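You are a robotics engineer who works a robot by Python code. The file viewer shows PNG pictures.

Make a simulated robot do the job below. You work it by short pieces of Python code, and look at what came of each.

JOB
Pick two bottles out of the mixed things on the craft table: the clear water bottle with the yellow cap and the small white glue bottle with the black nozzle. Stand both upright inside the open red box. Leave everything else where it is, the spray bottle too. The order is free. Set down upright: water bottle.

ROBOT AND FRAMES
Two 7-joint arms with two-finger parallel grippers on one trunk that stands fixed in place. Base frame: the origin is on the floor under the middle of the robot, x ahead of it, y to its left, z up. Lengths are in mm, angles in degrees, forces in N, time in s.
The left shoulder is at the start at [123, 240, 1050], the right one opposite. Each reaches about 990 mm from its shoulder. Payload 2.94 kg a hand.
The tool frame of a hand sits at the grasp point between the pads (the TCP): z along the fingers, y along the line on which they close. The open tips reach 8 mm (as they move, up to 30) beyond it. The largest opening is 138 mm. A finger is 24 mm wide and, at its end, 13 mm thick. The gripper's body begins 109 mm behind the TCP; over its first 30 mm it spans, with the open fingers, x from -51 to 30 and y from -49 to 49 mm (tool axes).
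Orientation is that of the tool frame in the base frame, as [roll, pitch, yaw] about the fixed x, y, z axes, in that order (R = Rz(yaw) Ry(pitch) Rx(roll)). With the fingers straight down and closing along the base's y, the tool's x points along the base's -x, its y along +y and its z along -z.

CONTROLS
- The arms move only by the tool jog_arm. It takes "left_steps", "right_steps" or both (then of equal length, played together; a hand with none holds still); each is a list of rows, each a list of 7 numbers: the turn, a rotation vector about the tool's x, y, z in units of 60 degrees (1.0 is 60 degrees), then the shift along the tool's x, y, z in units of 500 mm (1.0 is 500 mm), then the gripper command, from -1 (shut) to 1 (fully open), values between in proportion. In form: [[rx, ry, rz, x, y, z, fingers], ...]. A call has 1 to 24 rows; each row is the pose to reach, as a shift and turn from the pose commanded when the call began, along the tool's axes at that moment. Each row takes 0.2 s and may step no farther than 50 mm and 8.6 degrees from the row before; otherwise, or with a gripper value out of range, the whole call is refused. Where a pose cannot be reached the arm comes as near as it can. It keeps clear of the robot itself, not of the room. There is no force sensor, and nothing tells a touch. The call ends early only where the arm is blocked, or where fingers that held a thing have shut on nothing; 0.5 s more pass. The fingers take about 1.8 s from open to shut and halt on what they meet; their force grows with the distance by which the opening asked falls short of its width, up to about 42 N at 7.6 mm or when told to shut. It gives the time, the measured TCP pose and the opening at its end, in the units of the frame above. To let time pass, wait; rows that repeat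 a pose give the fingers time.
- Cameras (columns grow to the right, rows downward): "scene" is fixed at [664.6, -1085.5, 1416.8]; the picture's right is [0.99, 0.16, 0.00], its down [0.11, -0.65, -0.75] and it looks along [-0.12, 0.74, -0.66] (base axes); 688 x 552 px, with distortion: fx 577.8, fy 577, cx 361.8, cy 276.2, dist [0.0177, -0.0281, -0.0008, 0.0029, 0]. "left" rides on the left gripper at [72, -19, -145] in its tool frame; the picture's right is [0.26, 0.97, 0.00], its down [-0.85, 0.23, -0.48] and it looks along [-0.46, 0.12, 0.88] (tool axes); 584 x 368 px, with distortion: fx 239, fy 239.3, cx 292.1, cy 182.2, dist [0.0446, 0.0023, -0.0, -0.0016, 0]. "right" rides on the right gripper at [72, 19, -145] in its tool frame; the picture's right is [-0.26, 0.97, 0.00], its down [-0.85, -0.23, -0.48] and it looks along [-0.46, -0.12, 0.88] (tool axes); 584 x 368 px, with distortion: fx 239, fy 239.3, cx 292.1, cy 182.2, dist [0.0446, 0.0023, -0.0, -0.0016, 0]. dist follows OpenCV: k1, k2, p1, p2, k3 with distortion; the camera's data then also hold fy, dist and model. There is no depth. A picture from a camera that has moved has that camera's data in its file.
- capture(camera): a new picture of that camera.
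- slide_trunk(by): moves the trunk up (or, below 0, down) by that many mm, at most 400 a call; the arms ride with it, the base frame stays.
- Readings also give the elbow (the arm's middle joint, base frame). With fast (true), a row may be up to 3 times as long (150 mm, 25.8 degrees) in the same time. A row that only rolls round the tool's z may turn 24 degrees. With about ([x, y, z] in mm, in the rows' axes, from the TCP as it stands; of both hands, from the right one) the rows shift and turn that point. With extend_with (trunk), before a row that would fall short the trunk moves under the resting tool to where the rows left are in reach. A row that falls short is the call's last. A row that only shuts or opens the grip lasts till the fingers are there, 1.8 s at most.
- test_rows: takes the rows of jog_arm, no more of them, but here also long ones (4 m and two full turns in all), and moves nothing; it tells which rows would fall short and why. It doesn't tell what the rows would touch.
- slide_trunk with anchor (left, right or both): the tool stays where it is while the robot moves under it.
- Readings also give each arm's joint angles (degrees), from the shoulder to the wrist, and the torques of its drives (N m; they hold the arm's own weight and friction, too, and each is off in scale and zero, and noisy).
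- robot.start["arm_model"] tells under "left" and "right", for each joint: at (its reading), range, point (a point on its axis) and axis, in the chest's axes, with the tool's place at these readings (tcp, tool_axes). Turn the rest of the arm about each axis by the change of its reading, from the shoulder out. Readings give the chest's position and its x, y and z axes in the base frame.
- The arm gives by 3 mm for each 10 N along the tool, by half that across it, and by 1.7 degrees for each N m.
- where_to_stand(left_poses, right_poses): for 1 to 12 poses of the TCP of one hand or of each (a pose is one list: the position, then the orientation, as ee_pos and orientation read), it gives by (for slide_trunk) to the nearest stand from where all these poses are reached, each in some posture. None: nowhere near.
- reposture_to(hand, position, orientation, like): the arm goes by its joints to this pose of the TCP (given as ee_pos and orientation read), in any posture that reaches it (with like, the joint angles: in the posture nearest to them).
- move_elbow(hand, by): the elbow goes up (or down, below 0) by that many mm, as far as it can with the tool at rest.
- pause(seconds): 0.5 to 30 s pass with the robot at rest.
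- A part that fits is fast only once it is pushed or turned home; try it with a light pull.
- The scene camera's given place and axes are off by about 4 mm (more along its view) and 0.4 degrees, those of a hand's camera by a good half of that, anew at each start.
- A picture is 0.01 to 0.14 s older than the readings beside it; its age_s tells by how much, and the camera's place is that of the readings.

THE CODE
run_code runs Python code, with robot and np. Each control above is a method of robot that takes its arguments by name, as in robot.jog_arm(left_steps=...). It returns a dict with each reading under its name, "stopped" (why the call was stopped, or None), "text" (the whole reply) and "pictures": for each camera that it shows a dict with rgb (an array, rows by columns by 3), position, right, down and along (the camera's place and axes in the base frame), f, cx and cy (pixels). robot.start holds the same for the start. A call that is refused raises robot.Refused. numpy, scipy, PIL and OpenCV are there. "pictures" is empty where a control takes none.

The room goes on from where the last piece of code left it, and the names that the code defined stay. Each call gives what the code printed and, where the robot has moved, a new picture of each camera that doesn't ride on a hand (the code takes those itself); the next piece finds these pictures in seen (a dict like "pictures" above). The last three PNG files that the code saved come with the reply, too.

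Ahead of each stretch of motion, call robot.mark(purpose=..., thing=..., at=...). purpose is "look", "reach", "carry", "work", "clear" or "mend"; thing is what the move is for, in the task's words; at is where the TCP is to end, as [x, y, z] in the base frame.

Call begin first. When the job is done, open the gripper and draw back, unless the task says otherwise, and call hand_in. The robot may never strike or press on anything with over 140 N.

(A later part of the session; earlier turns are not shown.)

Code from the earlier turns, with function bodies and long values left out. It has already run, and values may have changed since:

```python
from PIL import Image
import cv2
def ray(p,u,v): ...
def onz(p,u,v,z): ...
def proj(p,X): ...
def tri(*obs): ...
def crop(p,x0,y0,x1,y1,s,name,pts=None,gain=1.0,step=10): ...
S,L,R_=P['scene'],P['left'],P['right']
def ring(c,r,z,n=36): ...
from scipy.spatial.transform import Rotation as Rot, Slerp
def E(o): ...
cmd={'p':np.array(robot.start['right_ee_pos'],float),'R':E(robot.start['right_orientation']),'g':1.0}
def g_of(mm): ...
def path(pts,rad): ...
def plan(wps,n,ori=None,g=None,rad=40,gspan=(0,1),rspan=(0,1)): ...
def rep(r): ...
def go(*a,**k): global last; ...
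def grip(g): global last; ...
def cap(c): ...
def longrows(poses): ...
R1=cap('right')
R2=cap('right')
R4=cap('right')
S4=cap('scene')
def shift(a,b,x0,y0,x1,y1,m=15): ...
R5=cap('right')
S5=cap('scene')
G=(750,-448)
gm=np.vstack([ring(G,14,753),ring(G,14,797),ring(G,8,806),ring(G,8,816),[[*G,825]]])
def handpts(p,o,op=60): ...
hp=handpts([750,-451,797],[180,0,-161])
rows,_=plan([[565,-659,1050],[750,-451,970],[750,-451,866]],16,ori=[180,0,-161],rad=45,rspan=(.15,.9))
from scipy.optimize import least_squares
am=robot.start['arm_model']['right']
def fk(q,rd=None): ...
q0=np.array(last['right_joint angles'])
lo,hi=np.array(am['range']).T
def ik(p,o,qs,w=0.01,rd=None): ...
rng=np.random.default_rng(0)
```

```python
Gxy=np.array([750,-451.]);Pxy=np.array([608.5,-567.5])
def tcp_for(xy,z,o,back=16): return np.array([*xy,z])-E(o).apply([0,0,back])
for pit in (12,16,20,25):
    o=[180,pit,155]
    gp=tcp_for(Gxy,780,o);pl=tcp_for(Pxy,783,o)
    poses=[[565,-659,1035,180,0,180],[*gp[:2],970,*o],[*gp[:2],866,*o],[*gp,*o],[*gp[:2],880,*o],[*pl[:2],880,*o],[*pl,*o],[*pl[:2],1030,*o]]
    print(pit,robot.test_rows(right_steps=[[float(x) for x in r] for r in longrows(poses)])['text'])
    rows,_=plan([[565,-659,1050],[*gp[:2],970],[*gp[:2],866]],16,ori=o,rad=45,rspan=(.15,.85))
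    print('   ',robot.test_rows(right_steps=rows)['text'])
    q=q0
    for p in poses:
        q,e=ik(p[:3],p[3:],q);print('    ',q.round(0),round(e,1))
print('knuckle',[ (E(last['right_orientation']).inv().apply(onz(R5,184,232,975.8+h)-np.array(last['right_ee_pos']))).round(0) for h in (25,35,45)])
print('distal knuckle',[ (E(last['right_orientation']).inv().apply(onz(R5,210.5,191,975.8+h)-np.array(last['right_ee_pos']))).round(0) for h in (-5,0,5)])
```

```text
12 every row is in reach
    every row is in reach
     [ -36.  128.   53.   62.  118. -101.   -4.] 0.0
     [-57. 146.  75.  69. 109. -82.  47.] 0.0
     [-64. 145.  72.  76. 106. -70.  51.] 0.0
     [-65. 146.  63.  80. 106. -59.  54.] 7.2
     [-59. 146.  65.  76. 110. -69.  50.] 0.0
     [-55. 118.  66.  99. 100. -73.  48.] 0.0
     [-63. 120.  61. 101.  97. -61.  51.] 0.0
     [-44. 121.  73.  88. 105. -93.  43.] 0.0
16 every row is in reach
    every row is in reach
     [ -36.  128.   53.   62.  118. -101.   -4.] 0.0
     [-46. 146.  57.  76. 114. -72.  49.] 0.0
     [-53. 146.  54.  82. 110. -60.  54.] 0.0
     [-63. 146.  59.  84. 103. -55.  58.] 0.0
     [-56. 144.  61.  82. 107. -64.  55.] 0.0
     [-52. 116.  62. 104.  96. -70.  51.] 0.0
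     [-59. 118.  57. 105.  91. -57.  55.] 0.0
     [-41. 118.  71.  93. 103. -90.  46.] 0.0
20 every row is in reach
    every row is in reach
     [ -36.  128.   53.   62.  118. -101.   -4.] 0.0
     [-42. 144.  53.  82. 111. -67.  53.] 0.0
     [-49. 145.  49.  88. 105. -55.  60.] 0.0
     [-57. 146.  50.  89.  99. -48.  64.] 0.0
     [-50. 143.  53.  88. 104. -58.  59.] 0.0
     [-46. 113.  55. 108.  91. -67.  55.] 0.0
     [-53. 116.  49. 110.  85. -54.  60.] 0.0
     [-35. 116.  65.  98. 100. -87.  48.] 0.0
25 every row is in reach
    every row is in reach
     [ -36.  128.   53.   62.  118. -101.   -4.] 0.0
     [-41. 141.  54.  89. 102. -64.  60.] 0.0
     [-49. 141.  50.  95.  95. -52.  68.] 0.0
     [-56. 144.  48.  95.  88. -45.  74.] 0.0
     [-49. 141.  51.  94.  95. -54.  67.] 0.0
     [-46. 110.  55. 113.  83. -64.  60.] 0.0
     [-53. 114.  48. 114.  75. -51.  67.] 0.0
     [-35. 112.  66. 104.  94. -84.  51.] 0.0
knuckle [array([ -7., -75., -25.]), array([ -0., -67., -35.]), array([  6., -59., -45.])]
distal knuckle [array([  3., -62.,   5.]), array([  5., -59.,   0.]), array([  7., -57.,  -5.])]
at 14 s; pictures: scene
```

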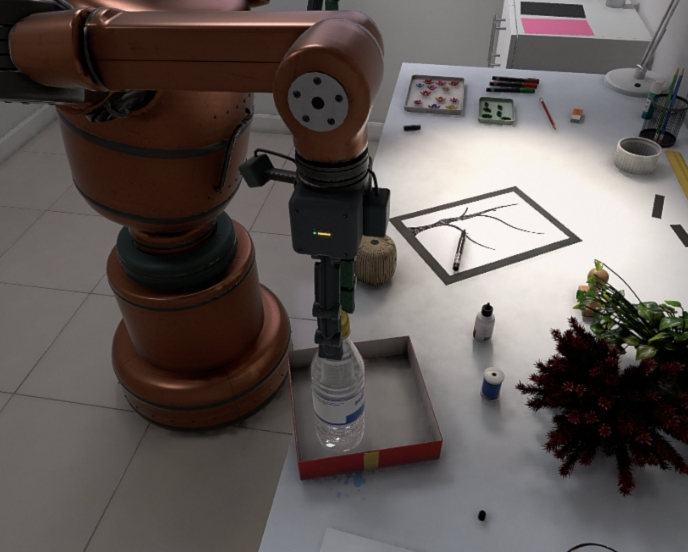

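```python
og=[180,20,155];op=[180,20,125]
gp=tcp_for(Gxy,783,og);pl=tcp_for([596.5,-571],786,op)
zt=E(og).apply([0,0,1]);hov=gp-65*zt
poses=[[565,-659,1035,180,0,180],[*(gp-185*zt),*og],[*hov,*og],[*gp,*og],[*gp[:2],880,*og],[*pl[:2],880,*op],[*pl,*op],[*pl[:2],1030,*op]]
t1=robot.test_rows(right_steps=[[float(x) for x in r] for r in longrows(poses)])['text']
args=dict(wps=[[565,-659,1050],gp-185*zt,hov],n=15,ori=og,rad=45,rspan=(.17,.8))
rows,_=plan(**args);t2=robot.test_rows(right_steps=rows)['text'];print(t1,t2,gp,hov)
if t1.startswith('every') and t2.startswith('every'):
    robot.mark(purpose="reach",thing="small white glue bottle with the black nozzle",at=[float(x) for x in gp.round(0)])
    go(**args)
    R6=cap('right');S6=cap('scene')
    G=Gxy
    gm=np.vstack([ring(G,14,753),ring(G,14,794),ring(G,8,803),ring(G,8,813),[[*G,823]]])
    crop(R6,0,0,584,368,2,'a.png',step=40)
    crop(R6,220,100,380,240,6,'b.png',pts=proj(R6,gm))
```

```text
every row is in reach every row is in reach [ 745.04039169 -448.68729666  798.03508193] [ 724.89198294 -439.29193937  859.11510228]
stopped None {'clock': 17.2, 'right_ee_pos': [724.1, -439.4, 860.6], 'right_orientation': [-179.6, 20.0, 155.0], 'right_opening': 59.6, 'right_joint angles': [-47.0, 142.6, 47.8, 94.5, 102.1, -54.4, 64.4], 'right_joint torques': [19.68, 0.92, 8.63, -6.03, -1.4, 0.29, 0.05], 'right_elbow': [313.2, -483.4, 1214.8]}
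at 17 s; pictures: scene, a.png, b.png
```

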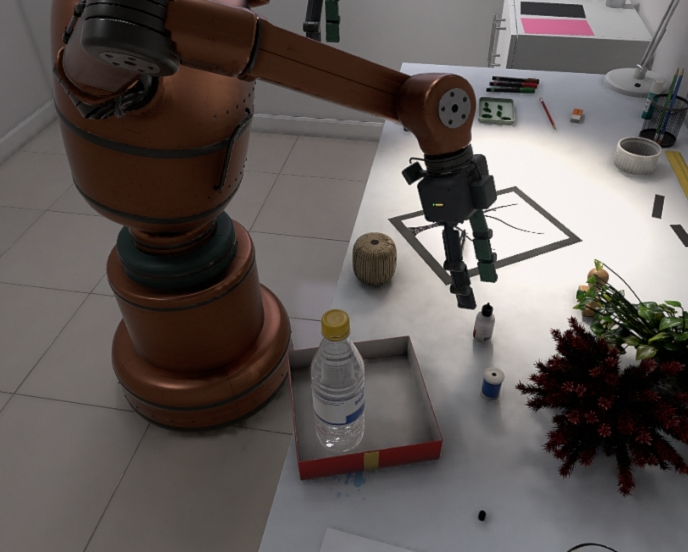

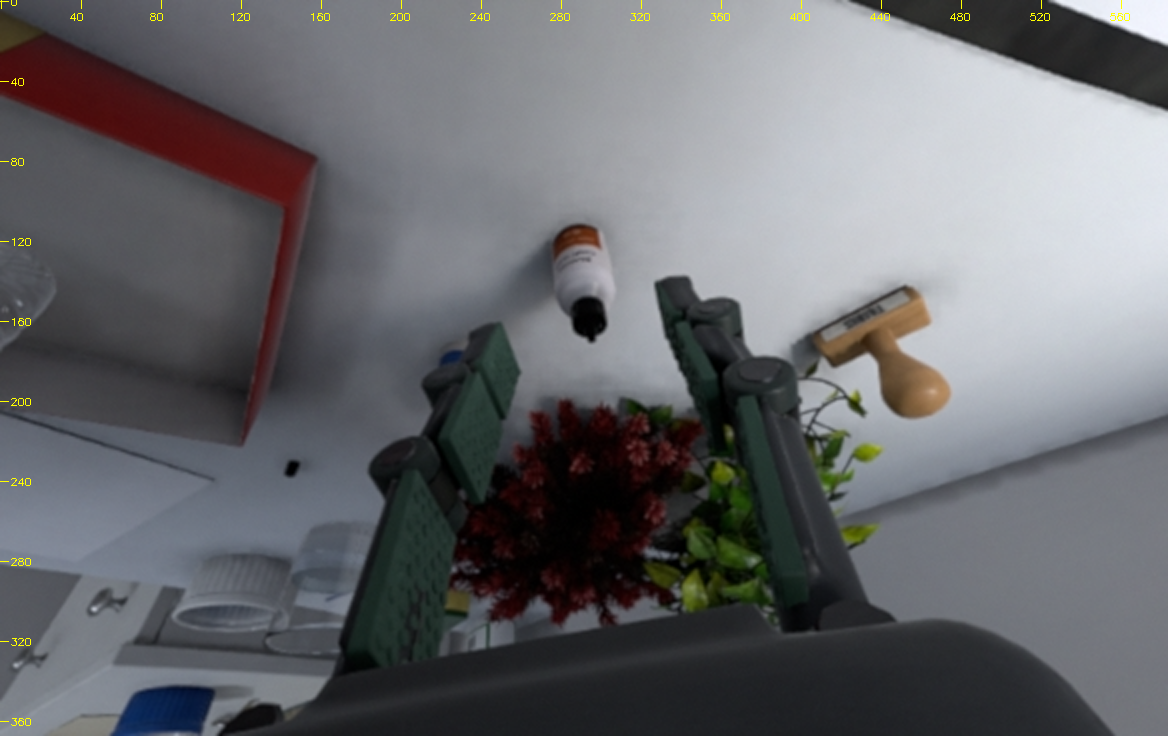

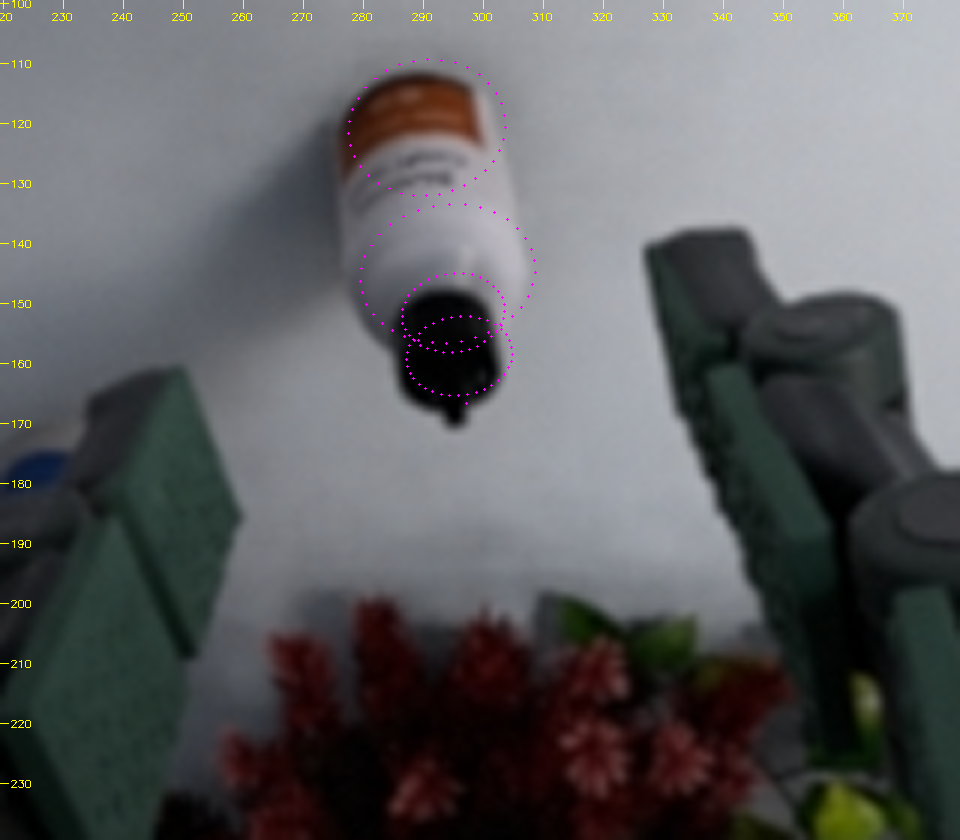

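```python
X,e=tri((R6,295.4,169.5),(R4,462.7,205.3),(R1,291.5,173.5));print(X,e,onz(R6,294.3,158,807))
Gxy=np.array([751,-453.]);gp=tcp_for(Gxy,782,og)
go([gp],6,g=g_of(48))
grip(-1)
grasp_meas=np.array(last['right_ee_pos']);grasp_ori=last['right_orientation']
R7=cap('right');S7=cap('scene')
G=Gxy
gm=np.vstack([ring(G,14,753),ring(G,14,794),ring(G,8,803),ring(G,8,813),[[*G,823]]])
crop(R7,220,100,380,260,6,'b.png',pts=proj(R7,gm))
crop(S7,445,265,525,355,9,'c.png',gain=1.3)
```

```text
[ 750.  -452.8  824.2] [0.8, 0.7, 1.4] [ 752.6000804  -454.40530549  807.        ]
stopped None {'clock': 18.7, 'right_ee_pos': [746.3, -450.5, 797.7], 'right_orientation': [-180.0, 20.0, 154.8], 'right_opening': 47.7, 'right_joint angles': [-55.2, 146.9, 46.8, 89.0, 101.6, -46.7, 63.9], 'right_joint torques': [21.22, -1.0, 7.78, -6.64, -1.29, 0.31, 0.03], 'right_elbow': [341.2, -468.1, 1191.7]}
stopped None {'clock': 19.9, 'right_ee_pos': [746.5, -450.5, 797.4], 'right_orientation': [179.9, 20.0, 154.8], 'right_opening': 28.9, 'right_joint angles': [-55.2, 147.0, 46.9, 88.9, 101.7, -46.6, 63.8], 'right_joint torques': [21.51, -1.02, 8.08, -6.53, -1.29, 0.26, 0.01], 'right_elbow': [343.5, -470.4, 1186.4]}
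at 20 s; pictures: scene, b.png, c.png
```

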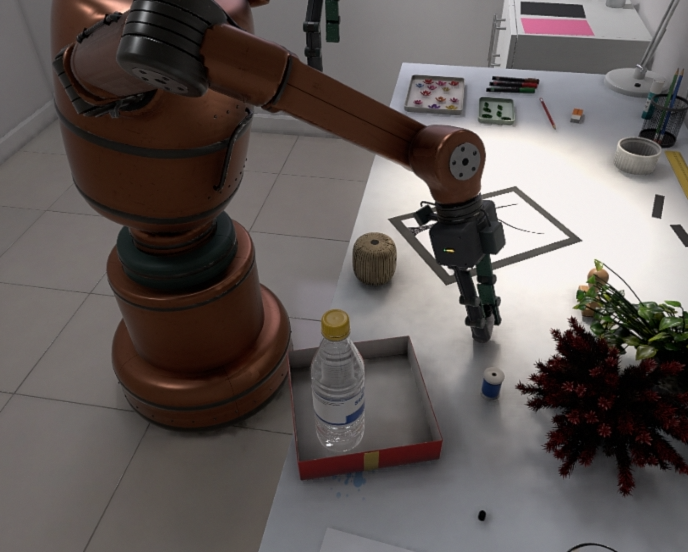

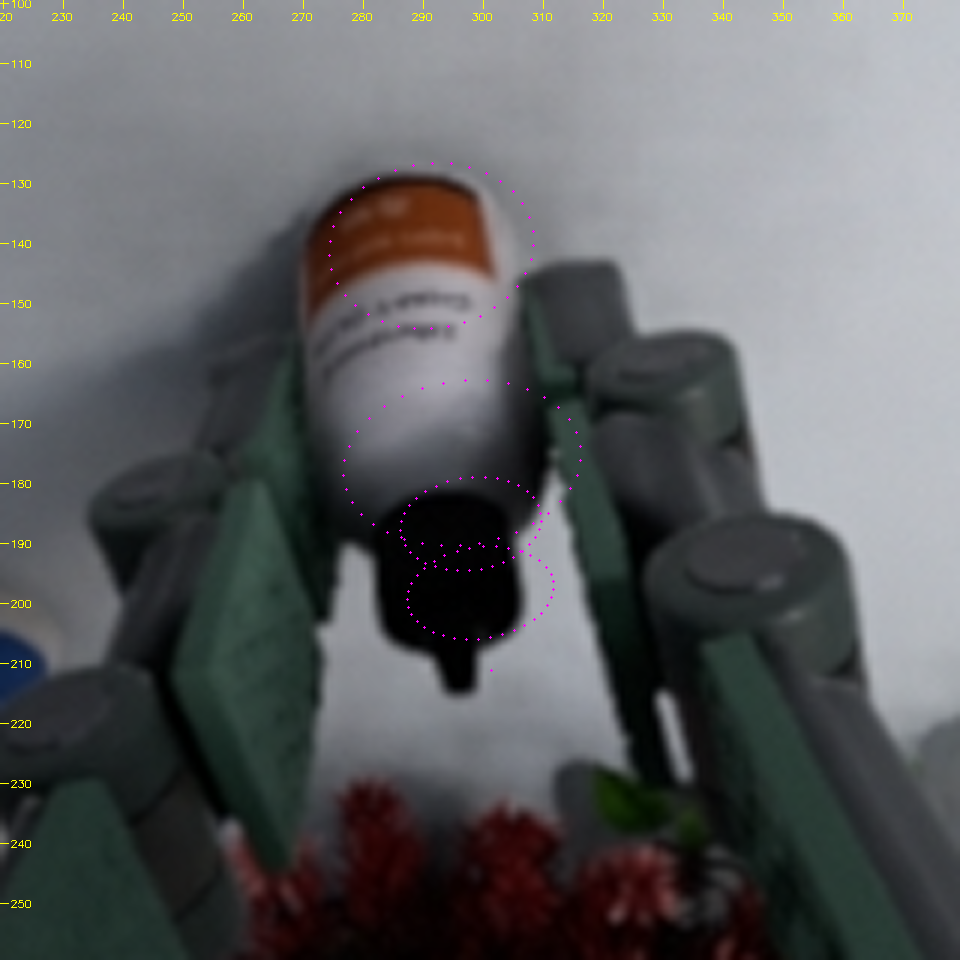

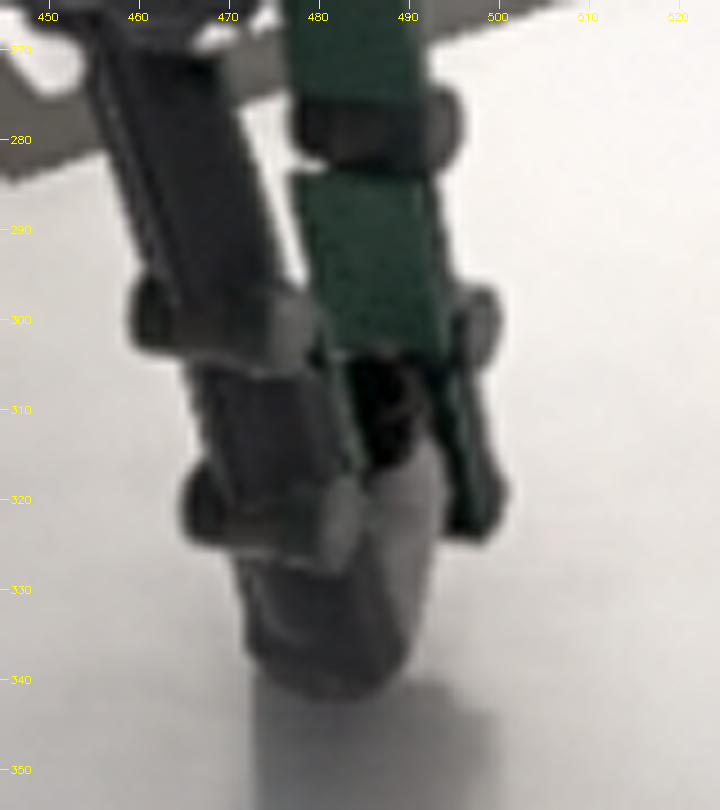

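```python
Wn=np.array([565.5,-661.]);print('water',onz(S7,335,317.5,970))
pl=tcp_for([597.5,-569],782+2.5,op)
args=dict(wps=[gp+[0,0,80],pl+[0,0,78],pl+[0,0,12]],n=16,ori=op,rad=42,rspan=(.15,.7))
rows,_=plan(**args)
hm=[]
for z in np.arange(-215,-108,10):
    for x in np.linspace(-51,32,9):
        for y in (-52,52): hm.append([x,y,z])
for z in np.arange(-100,30,8):
    for x in (-15,0,15):
        for y in (-47,47): hm.append([x,y,z])
for x in (55,100):
    for y in (-5,43):
        for z in (-135,-180): hm.append([x,y,z])
hm=np.array(hm,float)
def clear(p,Rr):
    X=Rr.apply(hm)+p;r=np.interp(X[:,2],[750,890,945,972],[33,33,16,16])
    d=np.linalg.norm(X[:,:2]-Wn,axis=1)-r;return np.hypot(np.maximum(d,0),np.maximum(X[:,2]-972,0)).min()
cl=[clear(cmd['p']+cmd['R'].apply(np.array(r[3:6])*500),cmd['R']*Rot.from_rotvec(np.array(r[:3])*60,degrees=True)) for r in rows]
t2=robot.test_rows(right_steps=rows)['text'];print(np.round(cl),clear(pl,E(op)),t2)
if min(cl)>15 and t2.startswith('every'):
    robot.mark(purpose="carry",thing="small white glue bottle with the black nozzle",at=[float(x) for x in pl.round(0)])
    go(**args)
    R8=cap('right');S8=cap('scene')
    print('in-hand shift',shift(R7,R8,275,132,300,165),shift(R7,R8,282,192,310,220))
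    crop(R8,0,0,584,368,2,'a.png',step=40)
    crop(S8,275,270,455,490,5,'c.png',gain=1.3)
```

```text
water [ 564.94864624 -654.79315562  970.        ]
[184. 187. 190. 191. 187. 167. 141. 110.  80.  53.  31.  20.  17.  17.
  17.  17.] 17.28812716739081 every row is in reach
stopped stopped in row 9 (right hand): the held thing left the tool; the commanded pose is now the measured one {'clock': 22.0, 'right_ee_pos': [676.0, -500.6, 876.9], 'right_orientation': [-179.9, 19.9, 136.4], 'right_opening': 0.0, 'right_joint angles': [-41.0, 135.5, 43.3, 98.9, 99.0, -61.6, 79.8], 'right_joint torques': [18.15, 5.0, 9.0, -6.26, -1.33, 0.05, 0.04], 'right_elbow': [273.3, -512.5, 1220.1]}
clock: 22.0
left_ee_pos: [426.7, -71.0, 1036.8]
left_orientation: [180.0, -0.1, 180.0]
left_opening: 138.1
left_joint angles: [113.8, 29.1, -50.7, 92.8, -73.9, 113.1, -85.7]
left_joint torques: [21.65, 5.1, 10.4, -7.24, 0.86, 0.3, -0.45]
left_elbow: [485.9, 239.9, 1149.4]
right_ee_pos: [676.0, -500.6, 876.9]
right_orientation: [-179.9, 19.9, 136.4]
right_opening: 0.0
right_joint angles: [-41.0, 135.5, 43.3, 98.9, 99.0, -61.6, 79.8]
right_joint torques: [18.15, 5.0, 9.0, -6.26, -1.33, 0.05, 0.04]
right_elbow: [273.3, -512.5, 1220.1]
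right joints allow a turn about the tool's z of: [90.0, -250.0]
trunk travel left (down, up): [-201.0, 534.0]
chest position: [78.8, -0.0, 1030.0]
chest axes: [[0.9764, 0.0002, -0.2161], [-0.0001, 1.0, 0.0004], [0.2161, -0.0003, 0.9764]]
stopped in row 9 (right hand): the held thing left the tool; the commanded pose is now the measured one
in-hand shift (array([-15., -15.]), 0.23477806150913239) (array([  6.33333333, -12.33333333]), 0.22263312339782715)
at 22 s; pictures: scene, a.png, c.png
```

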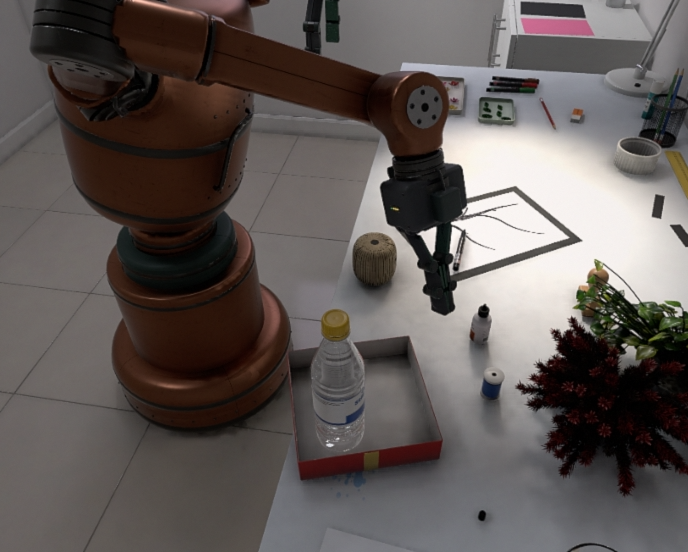

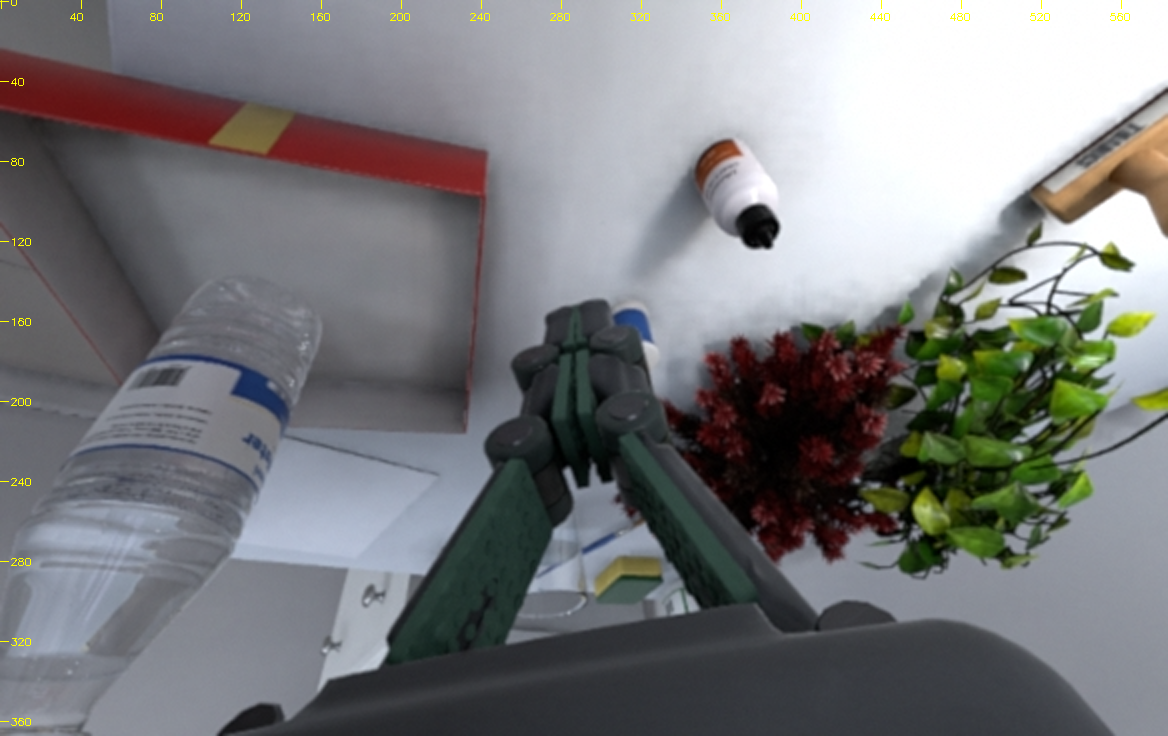

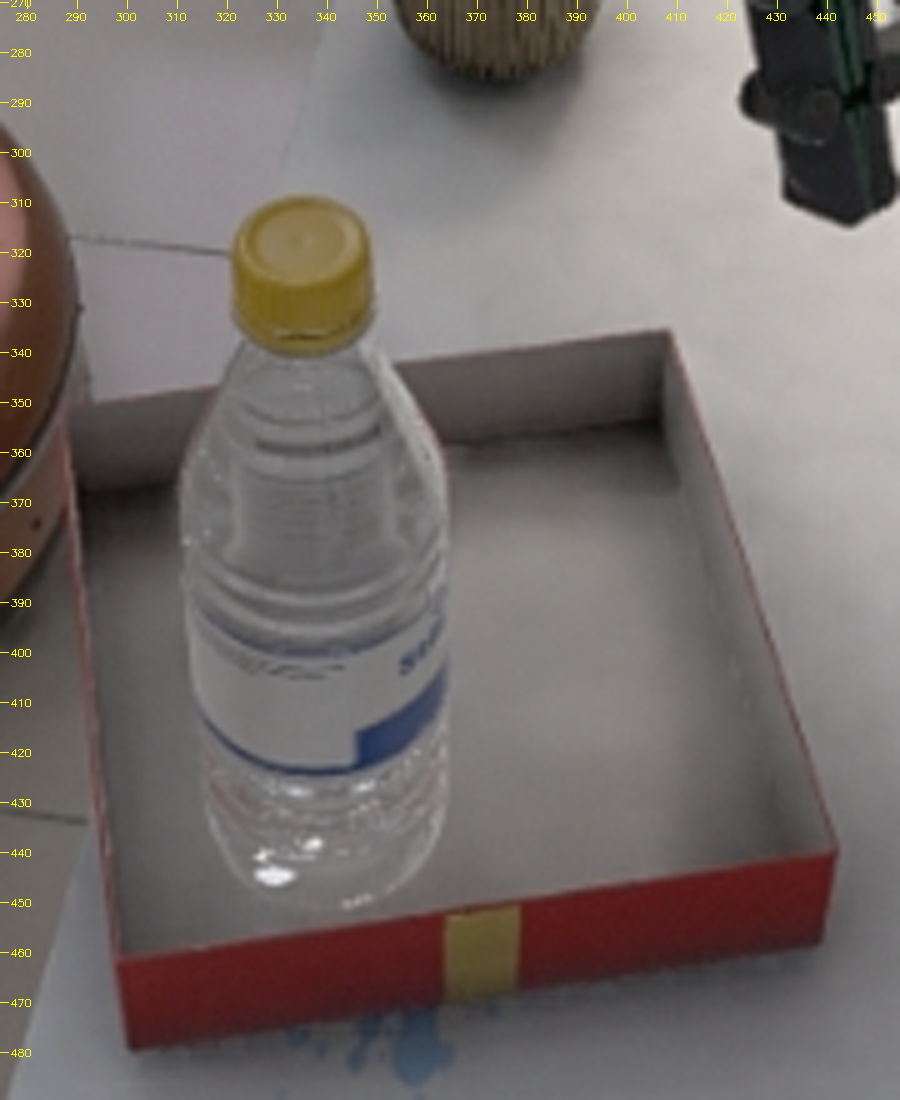

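```python
R8=cap('right');S8=cap('scene')
crop(R8,330,55,410,135,10,'a.png')
a=np.hstack([cv2.resize(s['rgb'][290:355,458:508],None,fx=10,fy=10,interpolation=cv2.INTER_CUBIC) for s in (S5,S8)])
Image.fromarray((255*(a/255.)**.7).astype(np.uint8)).save('b.png')
print(shift(S5,S8,478,300,496,320),shift(S5,S8,470,322,495,343))
print(tri((R8,384,122.5),(S8,484.7,304.3)),onz(R8,384,122.5,823),onz(S8,484.7,304.3,823),onz(S5,488,302.5,823))
for r in rows[:10]: print(np.round(r,3))
```

```text
(array([-3.5       ,  1.16666667]), 0.9952569603919983) (array([-3.33333333,  1.16666667]), 0.9628217220306396)
(array([ 743.4, -455.7,  827.1]), [0.6, 0.6]) [ 746.12955121 -457.03614213  823.        ] [ 744.48857341 -450.66599045  823.        ] [ 749.27232331 -446.00619589  823.        ]
[ 0.    -0.     0.    -0.002  0.    -0.005 -1.   ]
[ 0.    -0.     0.    -0.008  0.    -0.022 -1.   ]
[ 0.    -0.     0.    -0.018  0.    -0.048 -1.   ]
[ 0.    -0.     0.    -0.03  -0.001 -0.084 -1.   ]
[ 0.022 -0.     0.062 -0.039 -0.013 -0.127 -1.   ]
[ 0.049 -0.     0.136 -0.028 -0.052 -0.158 -1.   ]
[ 0.078 -0.     0.216 -0.003 -0.103 -0.169 -1.   ]
[ 0.109 -0.     0.299  0.023 -0.155 -0.179 -1.   ]
[ 0.139 -0.     0.382  0.049 -0.207 -0.189 -1.   ]
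[ 0.168 -0.     0.462  0.074 -0.257 -0.198 -1.   ]
at 22 s; pictures: a.png, b.png
```

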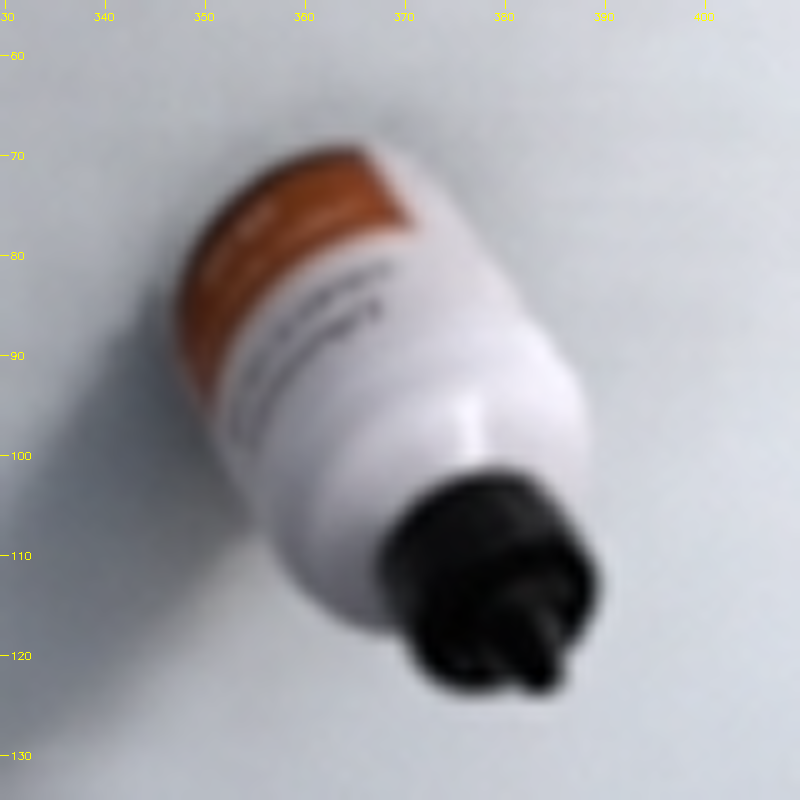

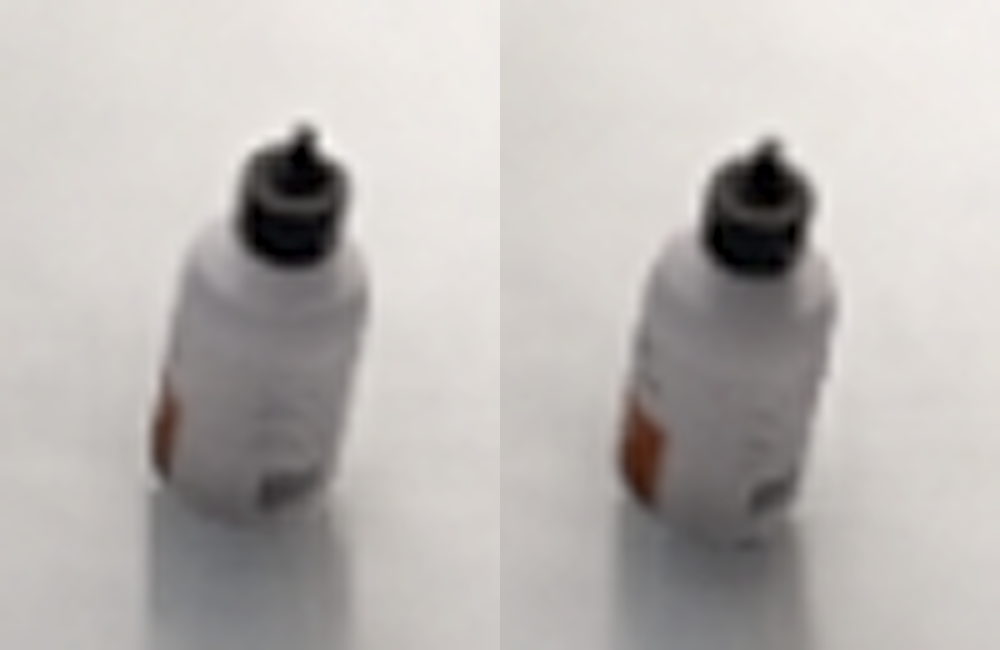

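```python
print('R7 cam in tool',E(grasp_ori).inv().apply(R7['position']-grasp_meas),E(grasp_ori).inv().apply(R7['along']))
print('R8 cam in tool',E(last['right_orientation']).inv().apply(R8['position']-np.array(last['right_ee_pos'])),E(last['right_orientation']).inv().apply(R8['along']))
Gxy=np.array([745.3,-457.3]);og=[180,22,150];op=[180,22,125]
gp=tcp_for(Gxy,778,og);zt=E(og).apply([0,0,1])
print(ik(gp,og,np.array(last['right_joint angles'])))
args=dict(wps=[gp-88*zt,gp],n=12,ori=og,g=g_of(54),rad=25,rspan=(0,.45),gspan=(0,.25))
rows,_=plan(**args);t2=robot.test_rows(right_steps=rows)['text'];print(t2)
if t2.startswith('every'):
    robot.mark(purpose="mend",thing="small white glue bottle with the black nozzle",at=[float(x) for x in gp.round(0)])
    go(**args)
    R9=cap('right');S9=cap('scene')
    G=Gxy
    gm=np.vstack([ring(G,14,753),ring(G,14,794),ring(G,8,803),ring(G,8,813),[[*G,823]]])
    crop(R9,220,100,380,260,6,'b.png',pts=proj(R9,gm))
    crop(S9,440,265,520,360,9,'c.png',gain=1.3)
    L9=cap('left');crop(L9,0,150,130,270,7,'a.png',gain=1.3)
```

```text
R7 cam in tool [  71.39426115   17.07957139 -144.9308722 ] [-0.45763298 -0.12609621  0.88009008]
R8 cam in tool [  69.29158431   18.38477398 -144.33428709] [-0.458331   -0.12149614  0.88037605]
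(array([-55.35906366, 146.        ,  46.34766949,  92.00668255,
        95.24462001, -46.60186568,  73.90181375]), np.float64(0.0007773319184490224))
every row is in reach
stopped None {'clock': 24.9, 'right_ee_pos': [740.1, -454.4, 791.6], 'right_orientation': [-180.0, 22.1, 149.9], 'right_opening': 53.8, 'right_joint angles': [-53.8, 147.0, 44.0, 92.1, 96.5, -45.5, 73.9], 'right_joint torques': [20.87, -0.61, 7.73, -6.47, -1.28, 0.25, 0.04], 'right_elbow': [340.5, -466.8, 1193.3]}
at 25 s; pictures: scene, b.png, c.png, a.png
```

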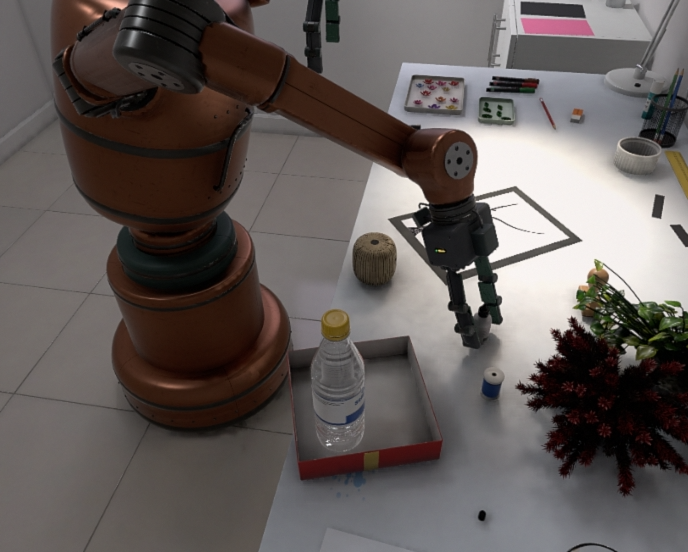

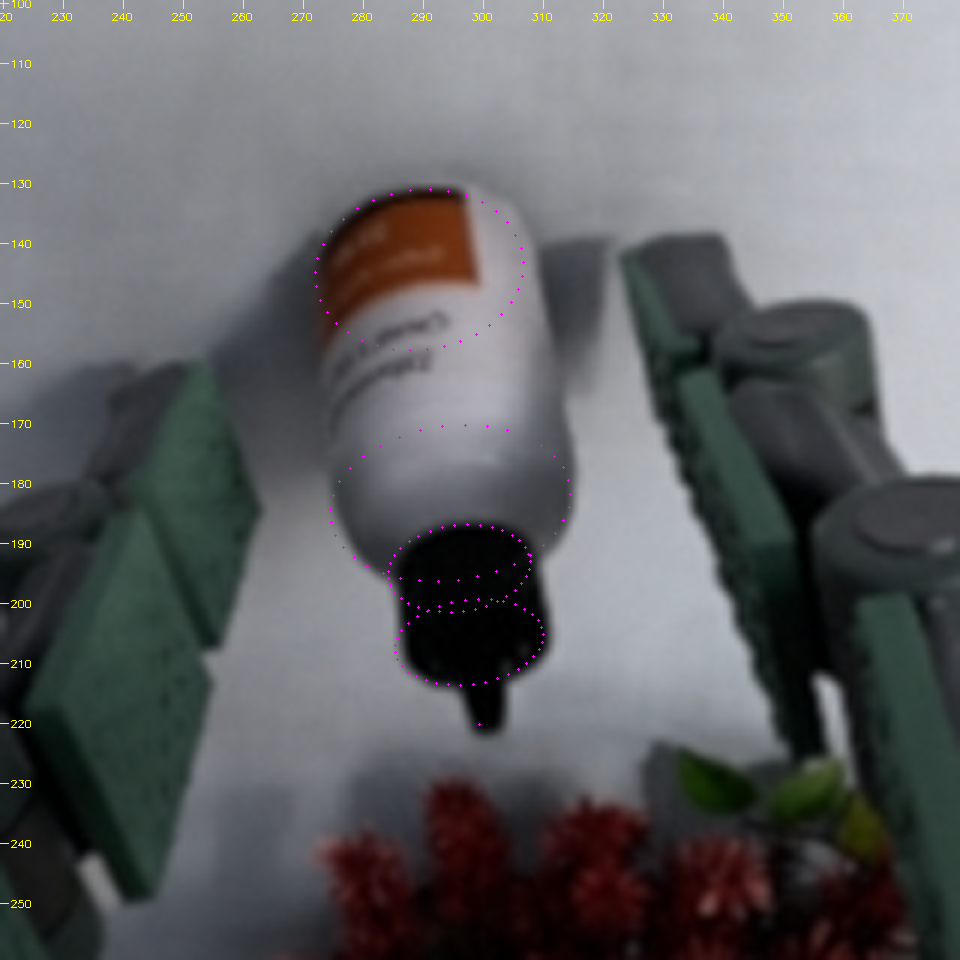

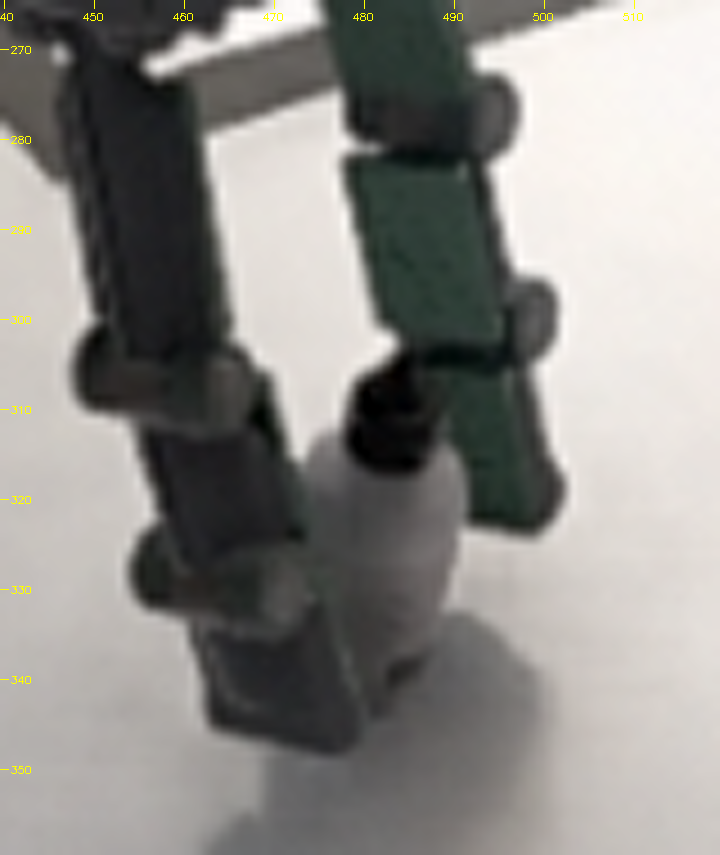

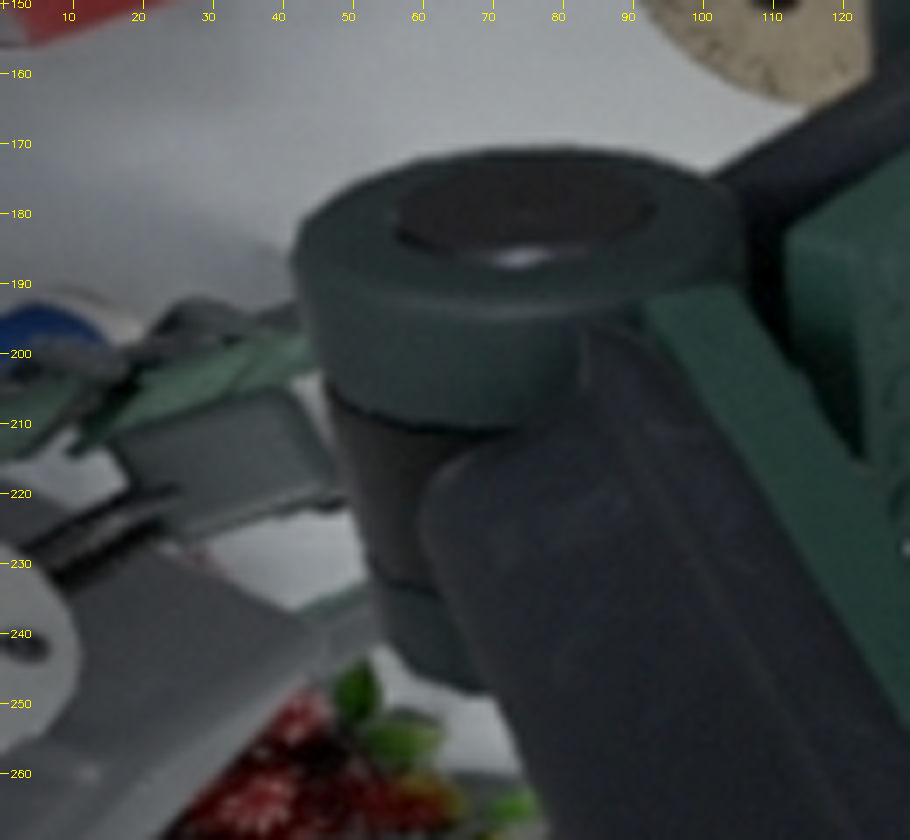

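```python
grip(g_of(24.5))
grasp_meas=np.array(last['right_ee_pos'])
R10=cap('right');S10=cap('scene')
robot.mark(purpose="carry",thing="small white glue bottle with the black nozzle",at=[594,-564,795])
go([gp+[0,0,16]],4)
R11=cap('right');S11=cap('scene')
print('in-hand shift',shift(R10,R11,275,136,303,168),shift(R10,R11,282,198,310,226))
a=np.hstack([cv2.resize(s['rgb'][110:250,240:350],None,fx=6,fy=6,interpolation=cv2.INTER_CUBIC) for s in (R10,R11)]);Image.fromarray(a).save('a.png')
a=np.hstack([cv2.resize(s['rgb'][270:360,450:510],None,fx=8,fy=8,interpolation=cv2.INTER_CUBIC) for s in (S10,S11)]);Image.fromarray((255*(a/255.)**.7).astype(np.uint8)).save('b.png')
```

```text
stopped None {'clock': 26.6, 'right_ee_pos': [739.8, -454.2, 791.9], 'right_orientation': [-180.0, 22.1, 149.9], 'right_opening': 29.0, 'right_joint angles': [-53.8, 147.0, 44.0, 92.1, 96.6, -45.5, 73.9], 'right_joint torques': [19.55, -0.44, 7.31, -6.29, -1.07, 0.29, -0.01], 'right_elbow': [340.5, -466.8, 1193.3]}
stopped None {'clock': 28.0, 'right_ee_pos': [740.6, -453.8, 809.2], 'right_orientation': [-179.9, 21.9, 150.0], 'right_opening': 29.0, 'right_joint angles': [-52.4, 146.4, 44.4, 91.9, 97.9, -47.2, 72.4], 'right_joint torques': [21.78, -0.43, 8.24, -6.84, -1.2, 0.13, -0.06], 'right_elbow': [336.9, -469.1, 1197.2]}
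in-hand shift (array([0., 0.]), 0.9970333576202393) (array([ 0. , -0.5]), 0.8985575437545776)
at 28 s; pictures: scene, a.png, b.png
```

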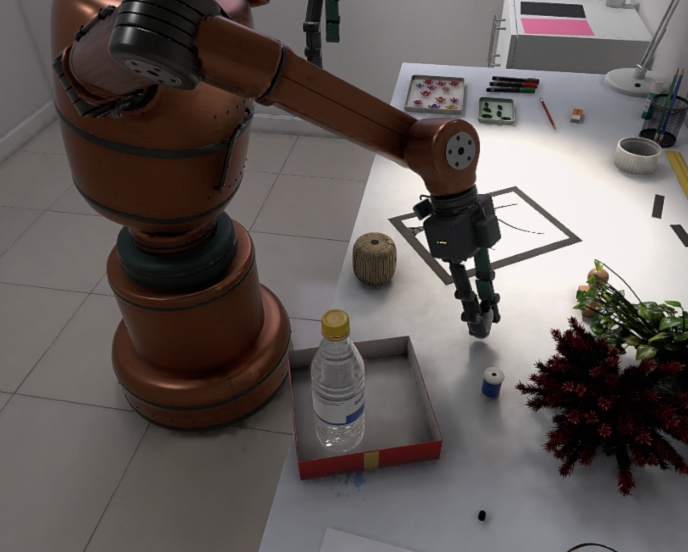

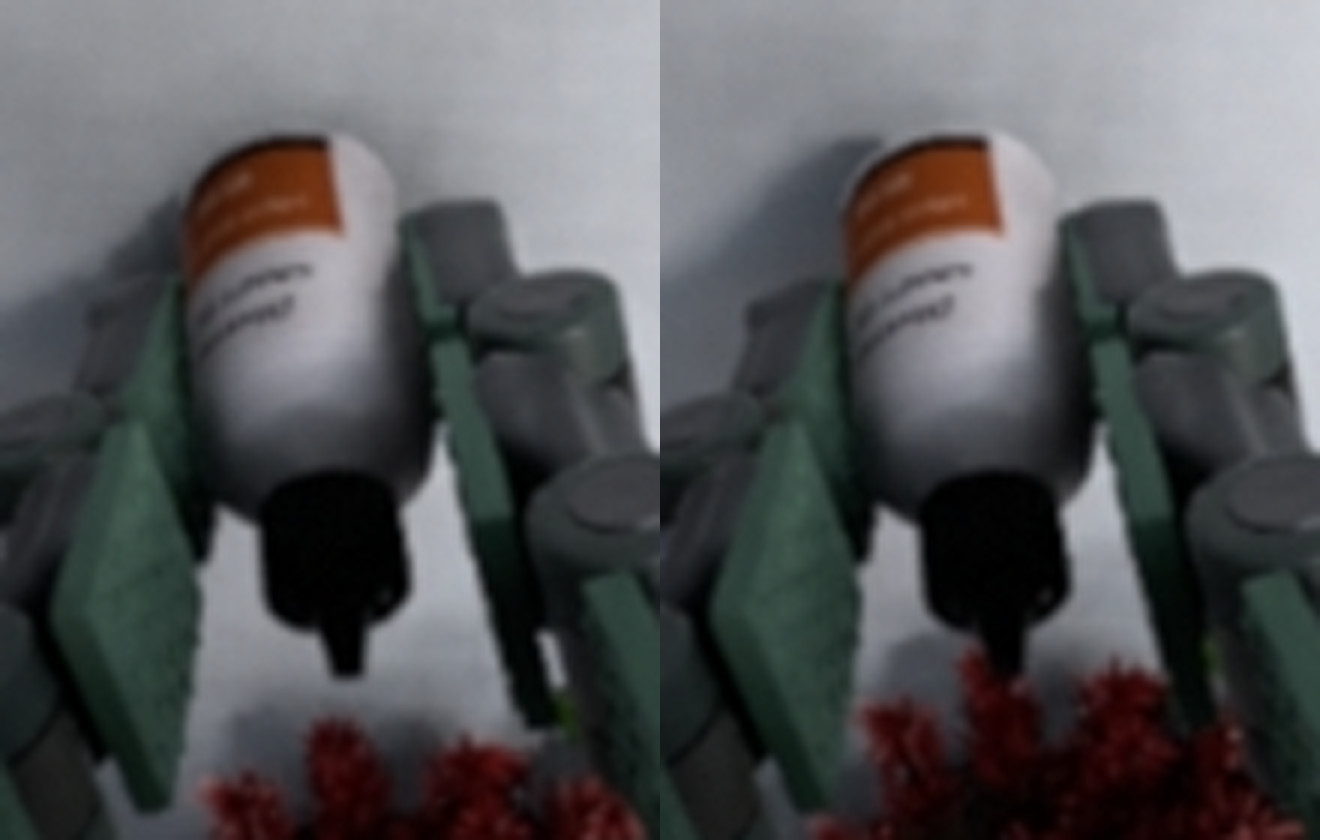

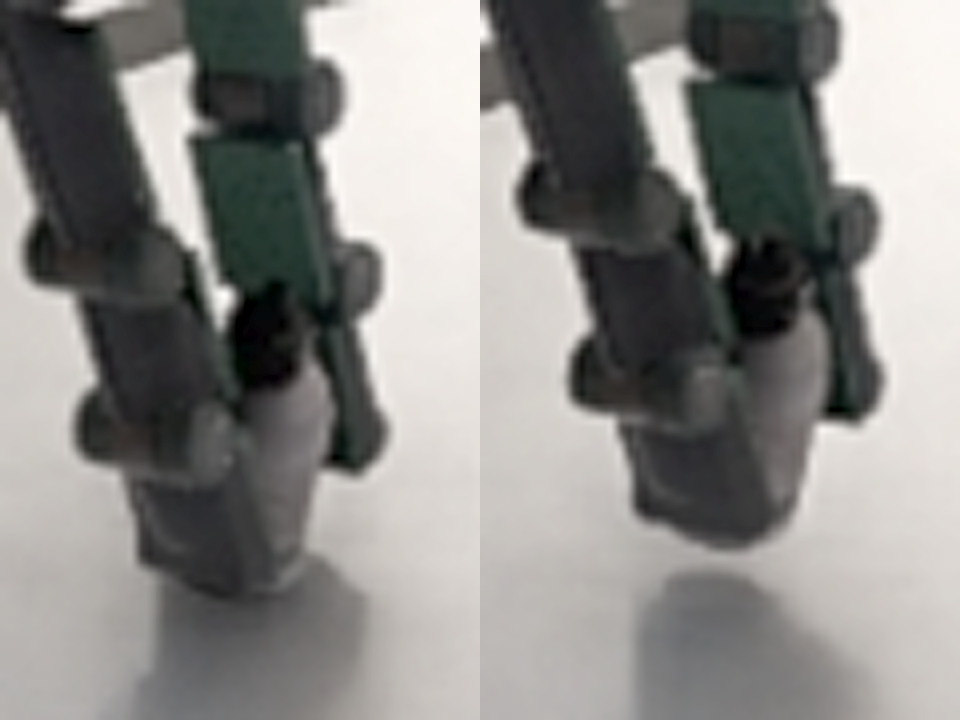

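```python
Wn=np.array([565.5,-660.])
pl=tcp_for([598,-567.5],778+1.5,op)
args=dict(wps=[gp+[0,0,72],pl+[0,0,72],pl+[0,0,10]],n=18,ori=op,rad=32,rspan=(.12,.7))
rows,_=plan(**args)
cl=[clear(cmd['p']+cmd['R'].apply(np.array(r[3:6])*500),cmd['R']*Rot.from_rotvec(np.array(r[:3])*60,degrees=True)) for r in rows]
t2=robot.test_rows(right_steps=rows)['text'];print(np.round(cl),clear(pl,E(op)),t2,pl)
if min(cl)>15 and t2.startswith('every'):
    robot.mark(purpose="carry",thing="small white glue bottle with the black nozzle",at=[float(x) for x in pl.round(0)])
    go(**args)
    R12=cap('right');S12=cap('scene')
    print('in-hand shift',shift(R10,R12,275,136,303,168),shift(R10,R12,282,198,310,226))
    crop(R12,0,0,584,368,2,'a.png',step=40)
    crop(S12,275,270,455,490,5,'c.png',gain=1.3)
```

```text
[185. 185. 186. 185. 180. 165. 145. 121.  96.  72.  51.  32.  20.  18.
  18.  18.  18.  18.] 17.67220160627447 every row is in reach [ 594.56215176 -562.59024389  794.33494167]
stopped None {'clock': 32.0, 'right_ee_pos': [594.0, -564.2, 802.5], 'right_orientation': [179.8, 21.9, 125.1], 'right_opening': 29.0, 'right_joint angles': [-40.5, 123.3, 34.3, 112.0, 82.3, -59.6, 97.6], 'right_joint torques': [13.44, 7.59, 9.41, -4.09, -1.47, 0.01, 0.04], 'right_elbow': [220.4, -565.5, 1185.1]}
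in-hand shift (array([-0.16666667,  0.        ]), 0.8683649897575378) (array([ 0.        , -0.16666667]), 0.9916650652885437)
at 32 s; pictures: scene, a.png, c.png
```

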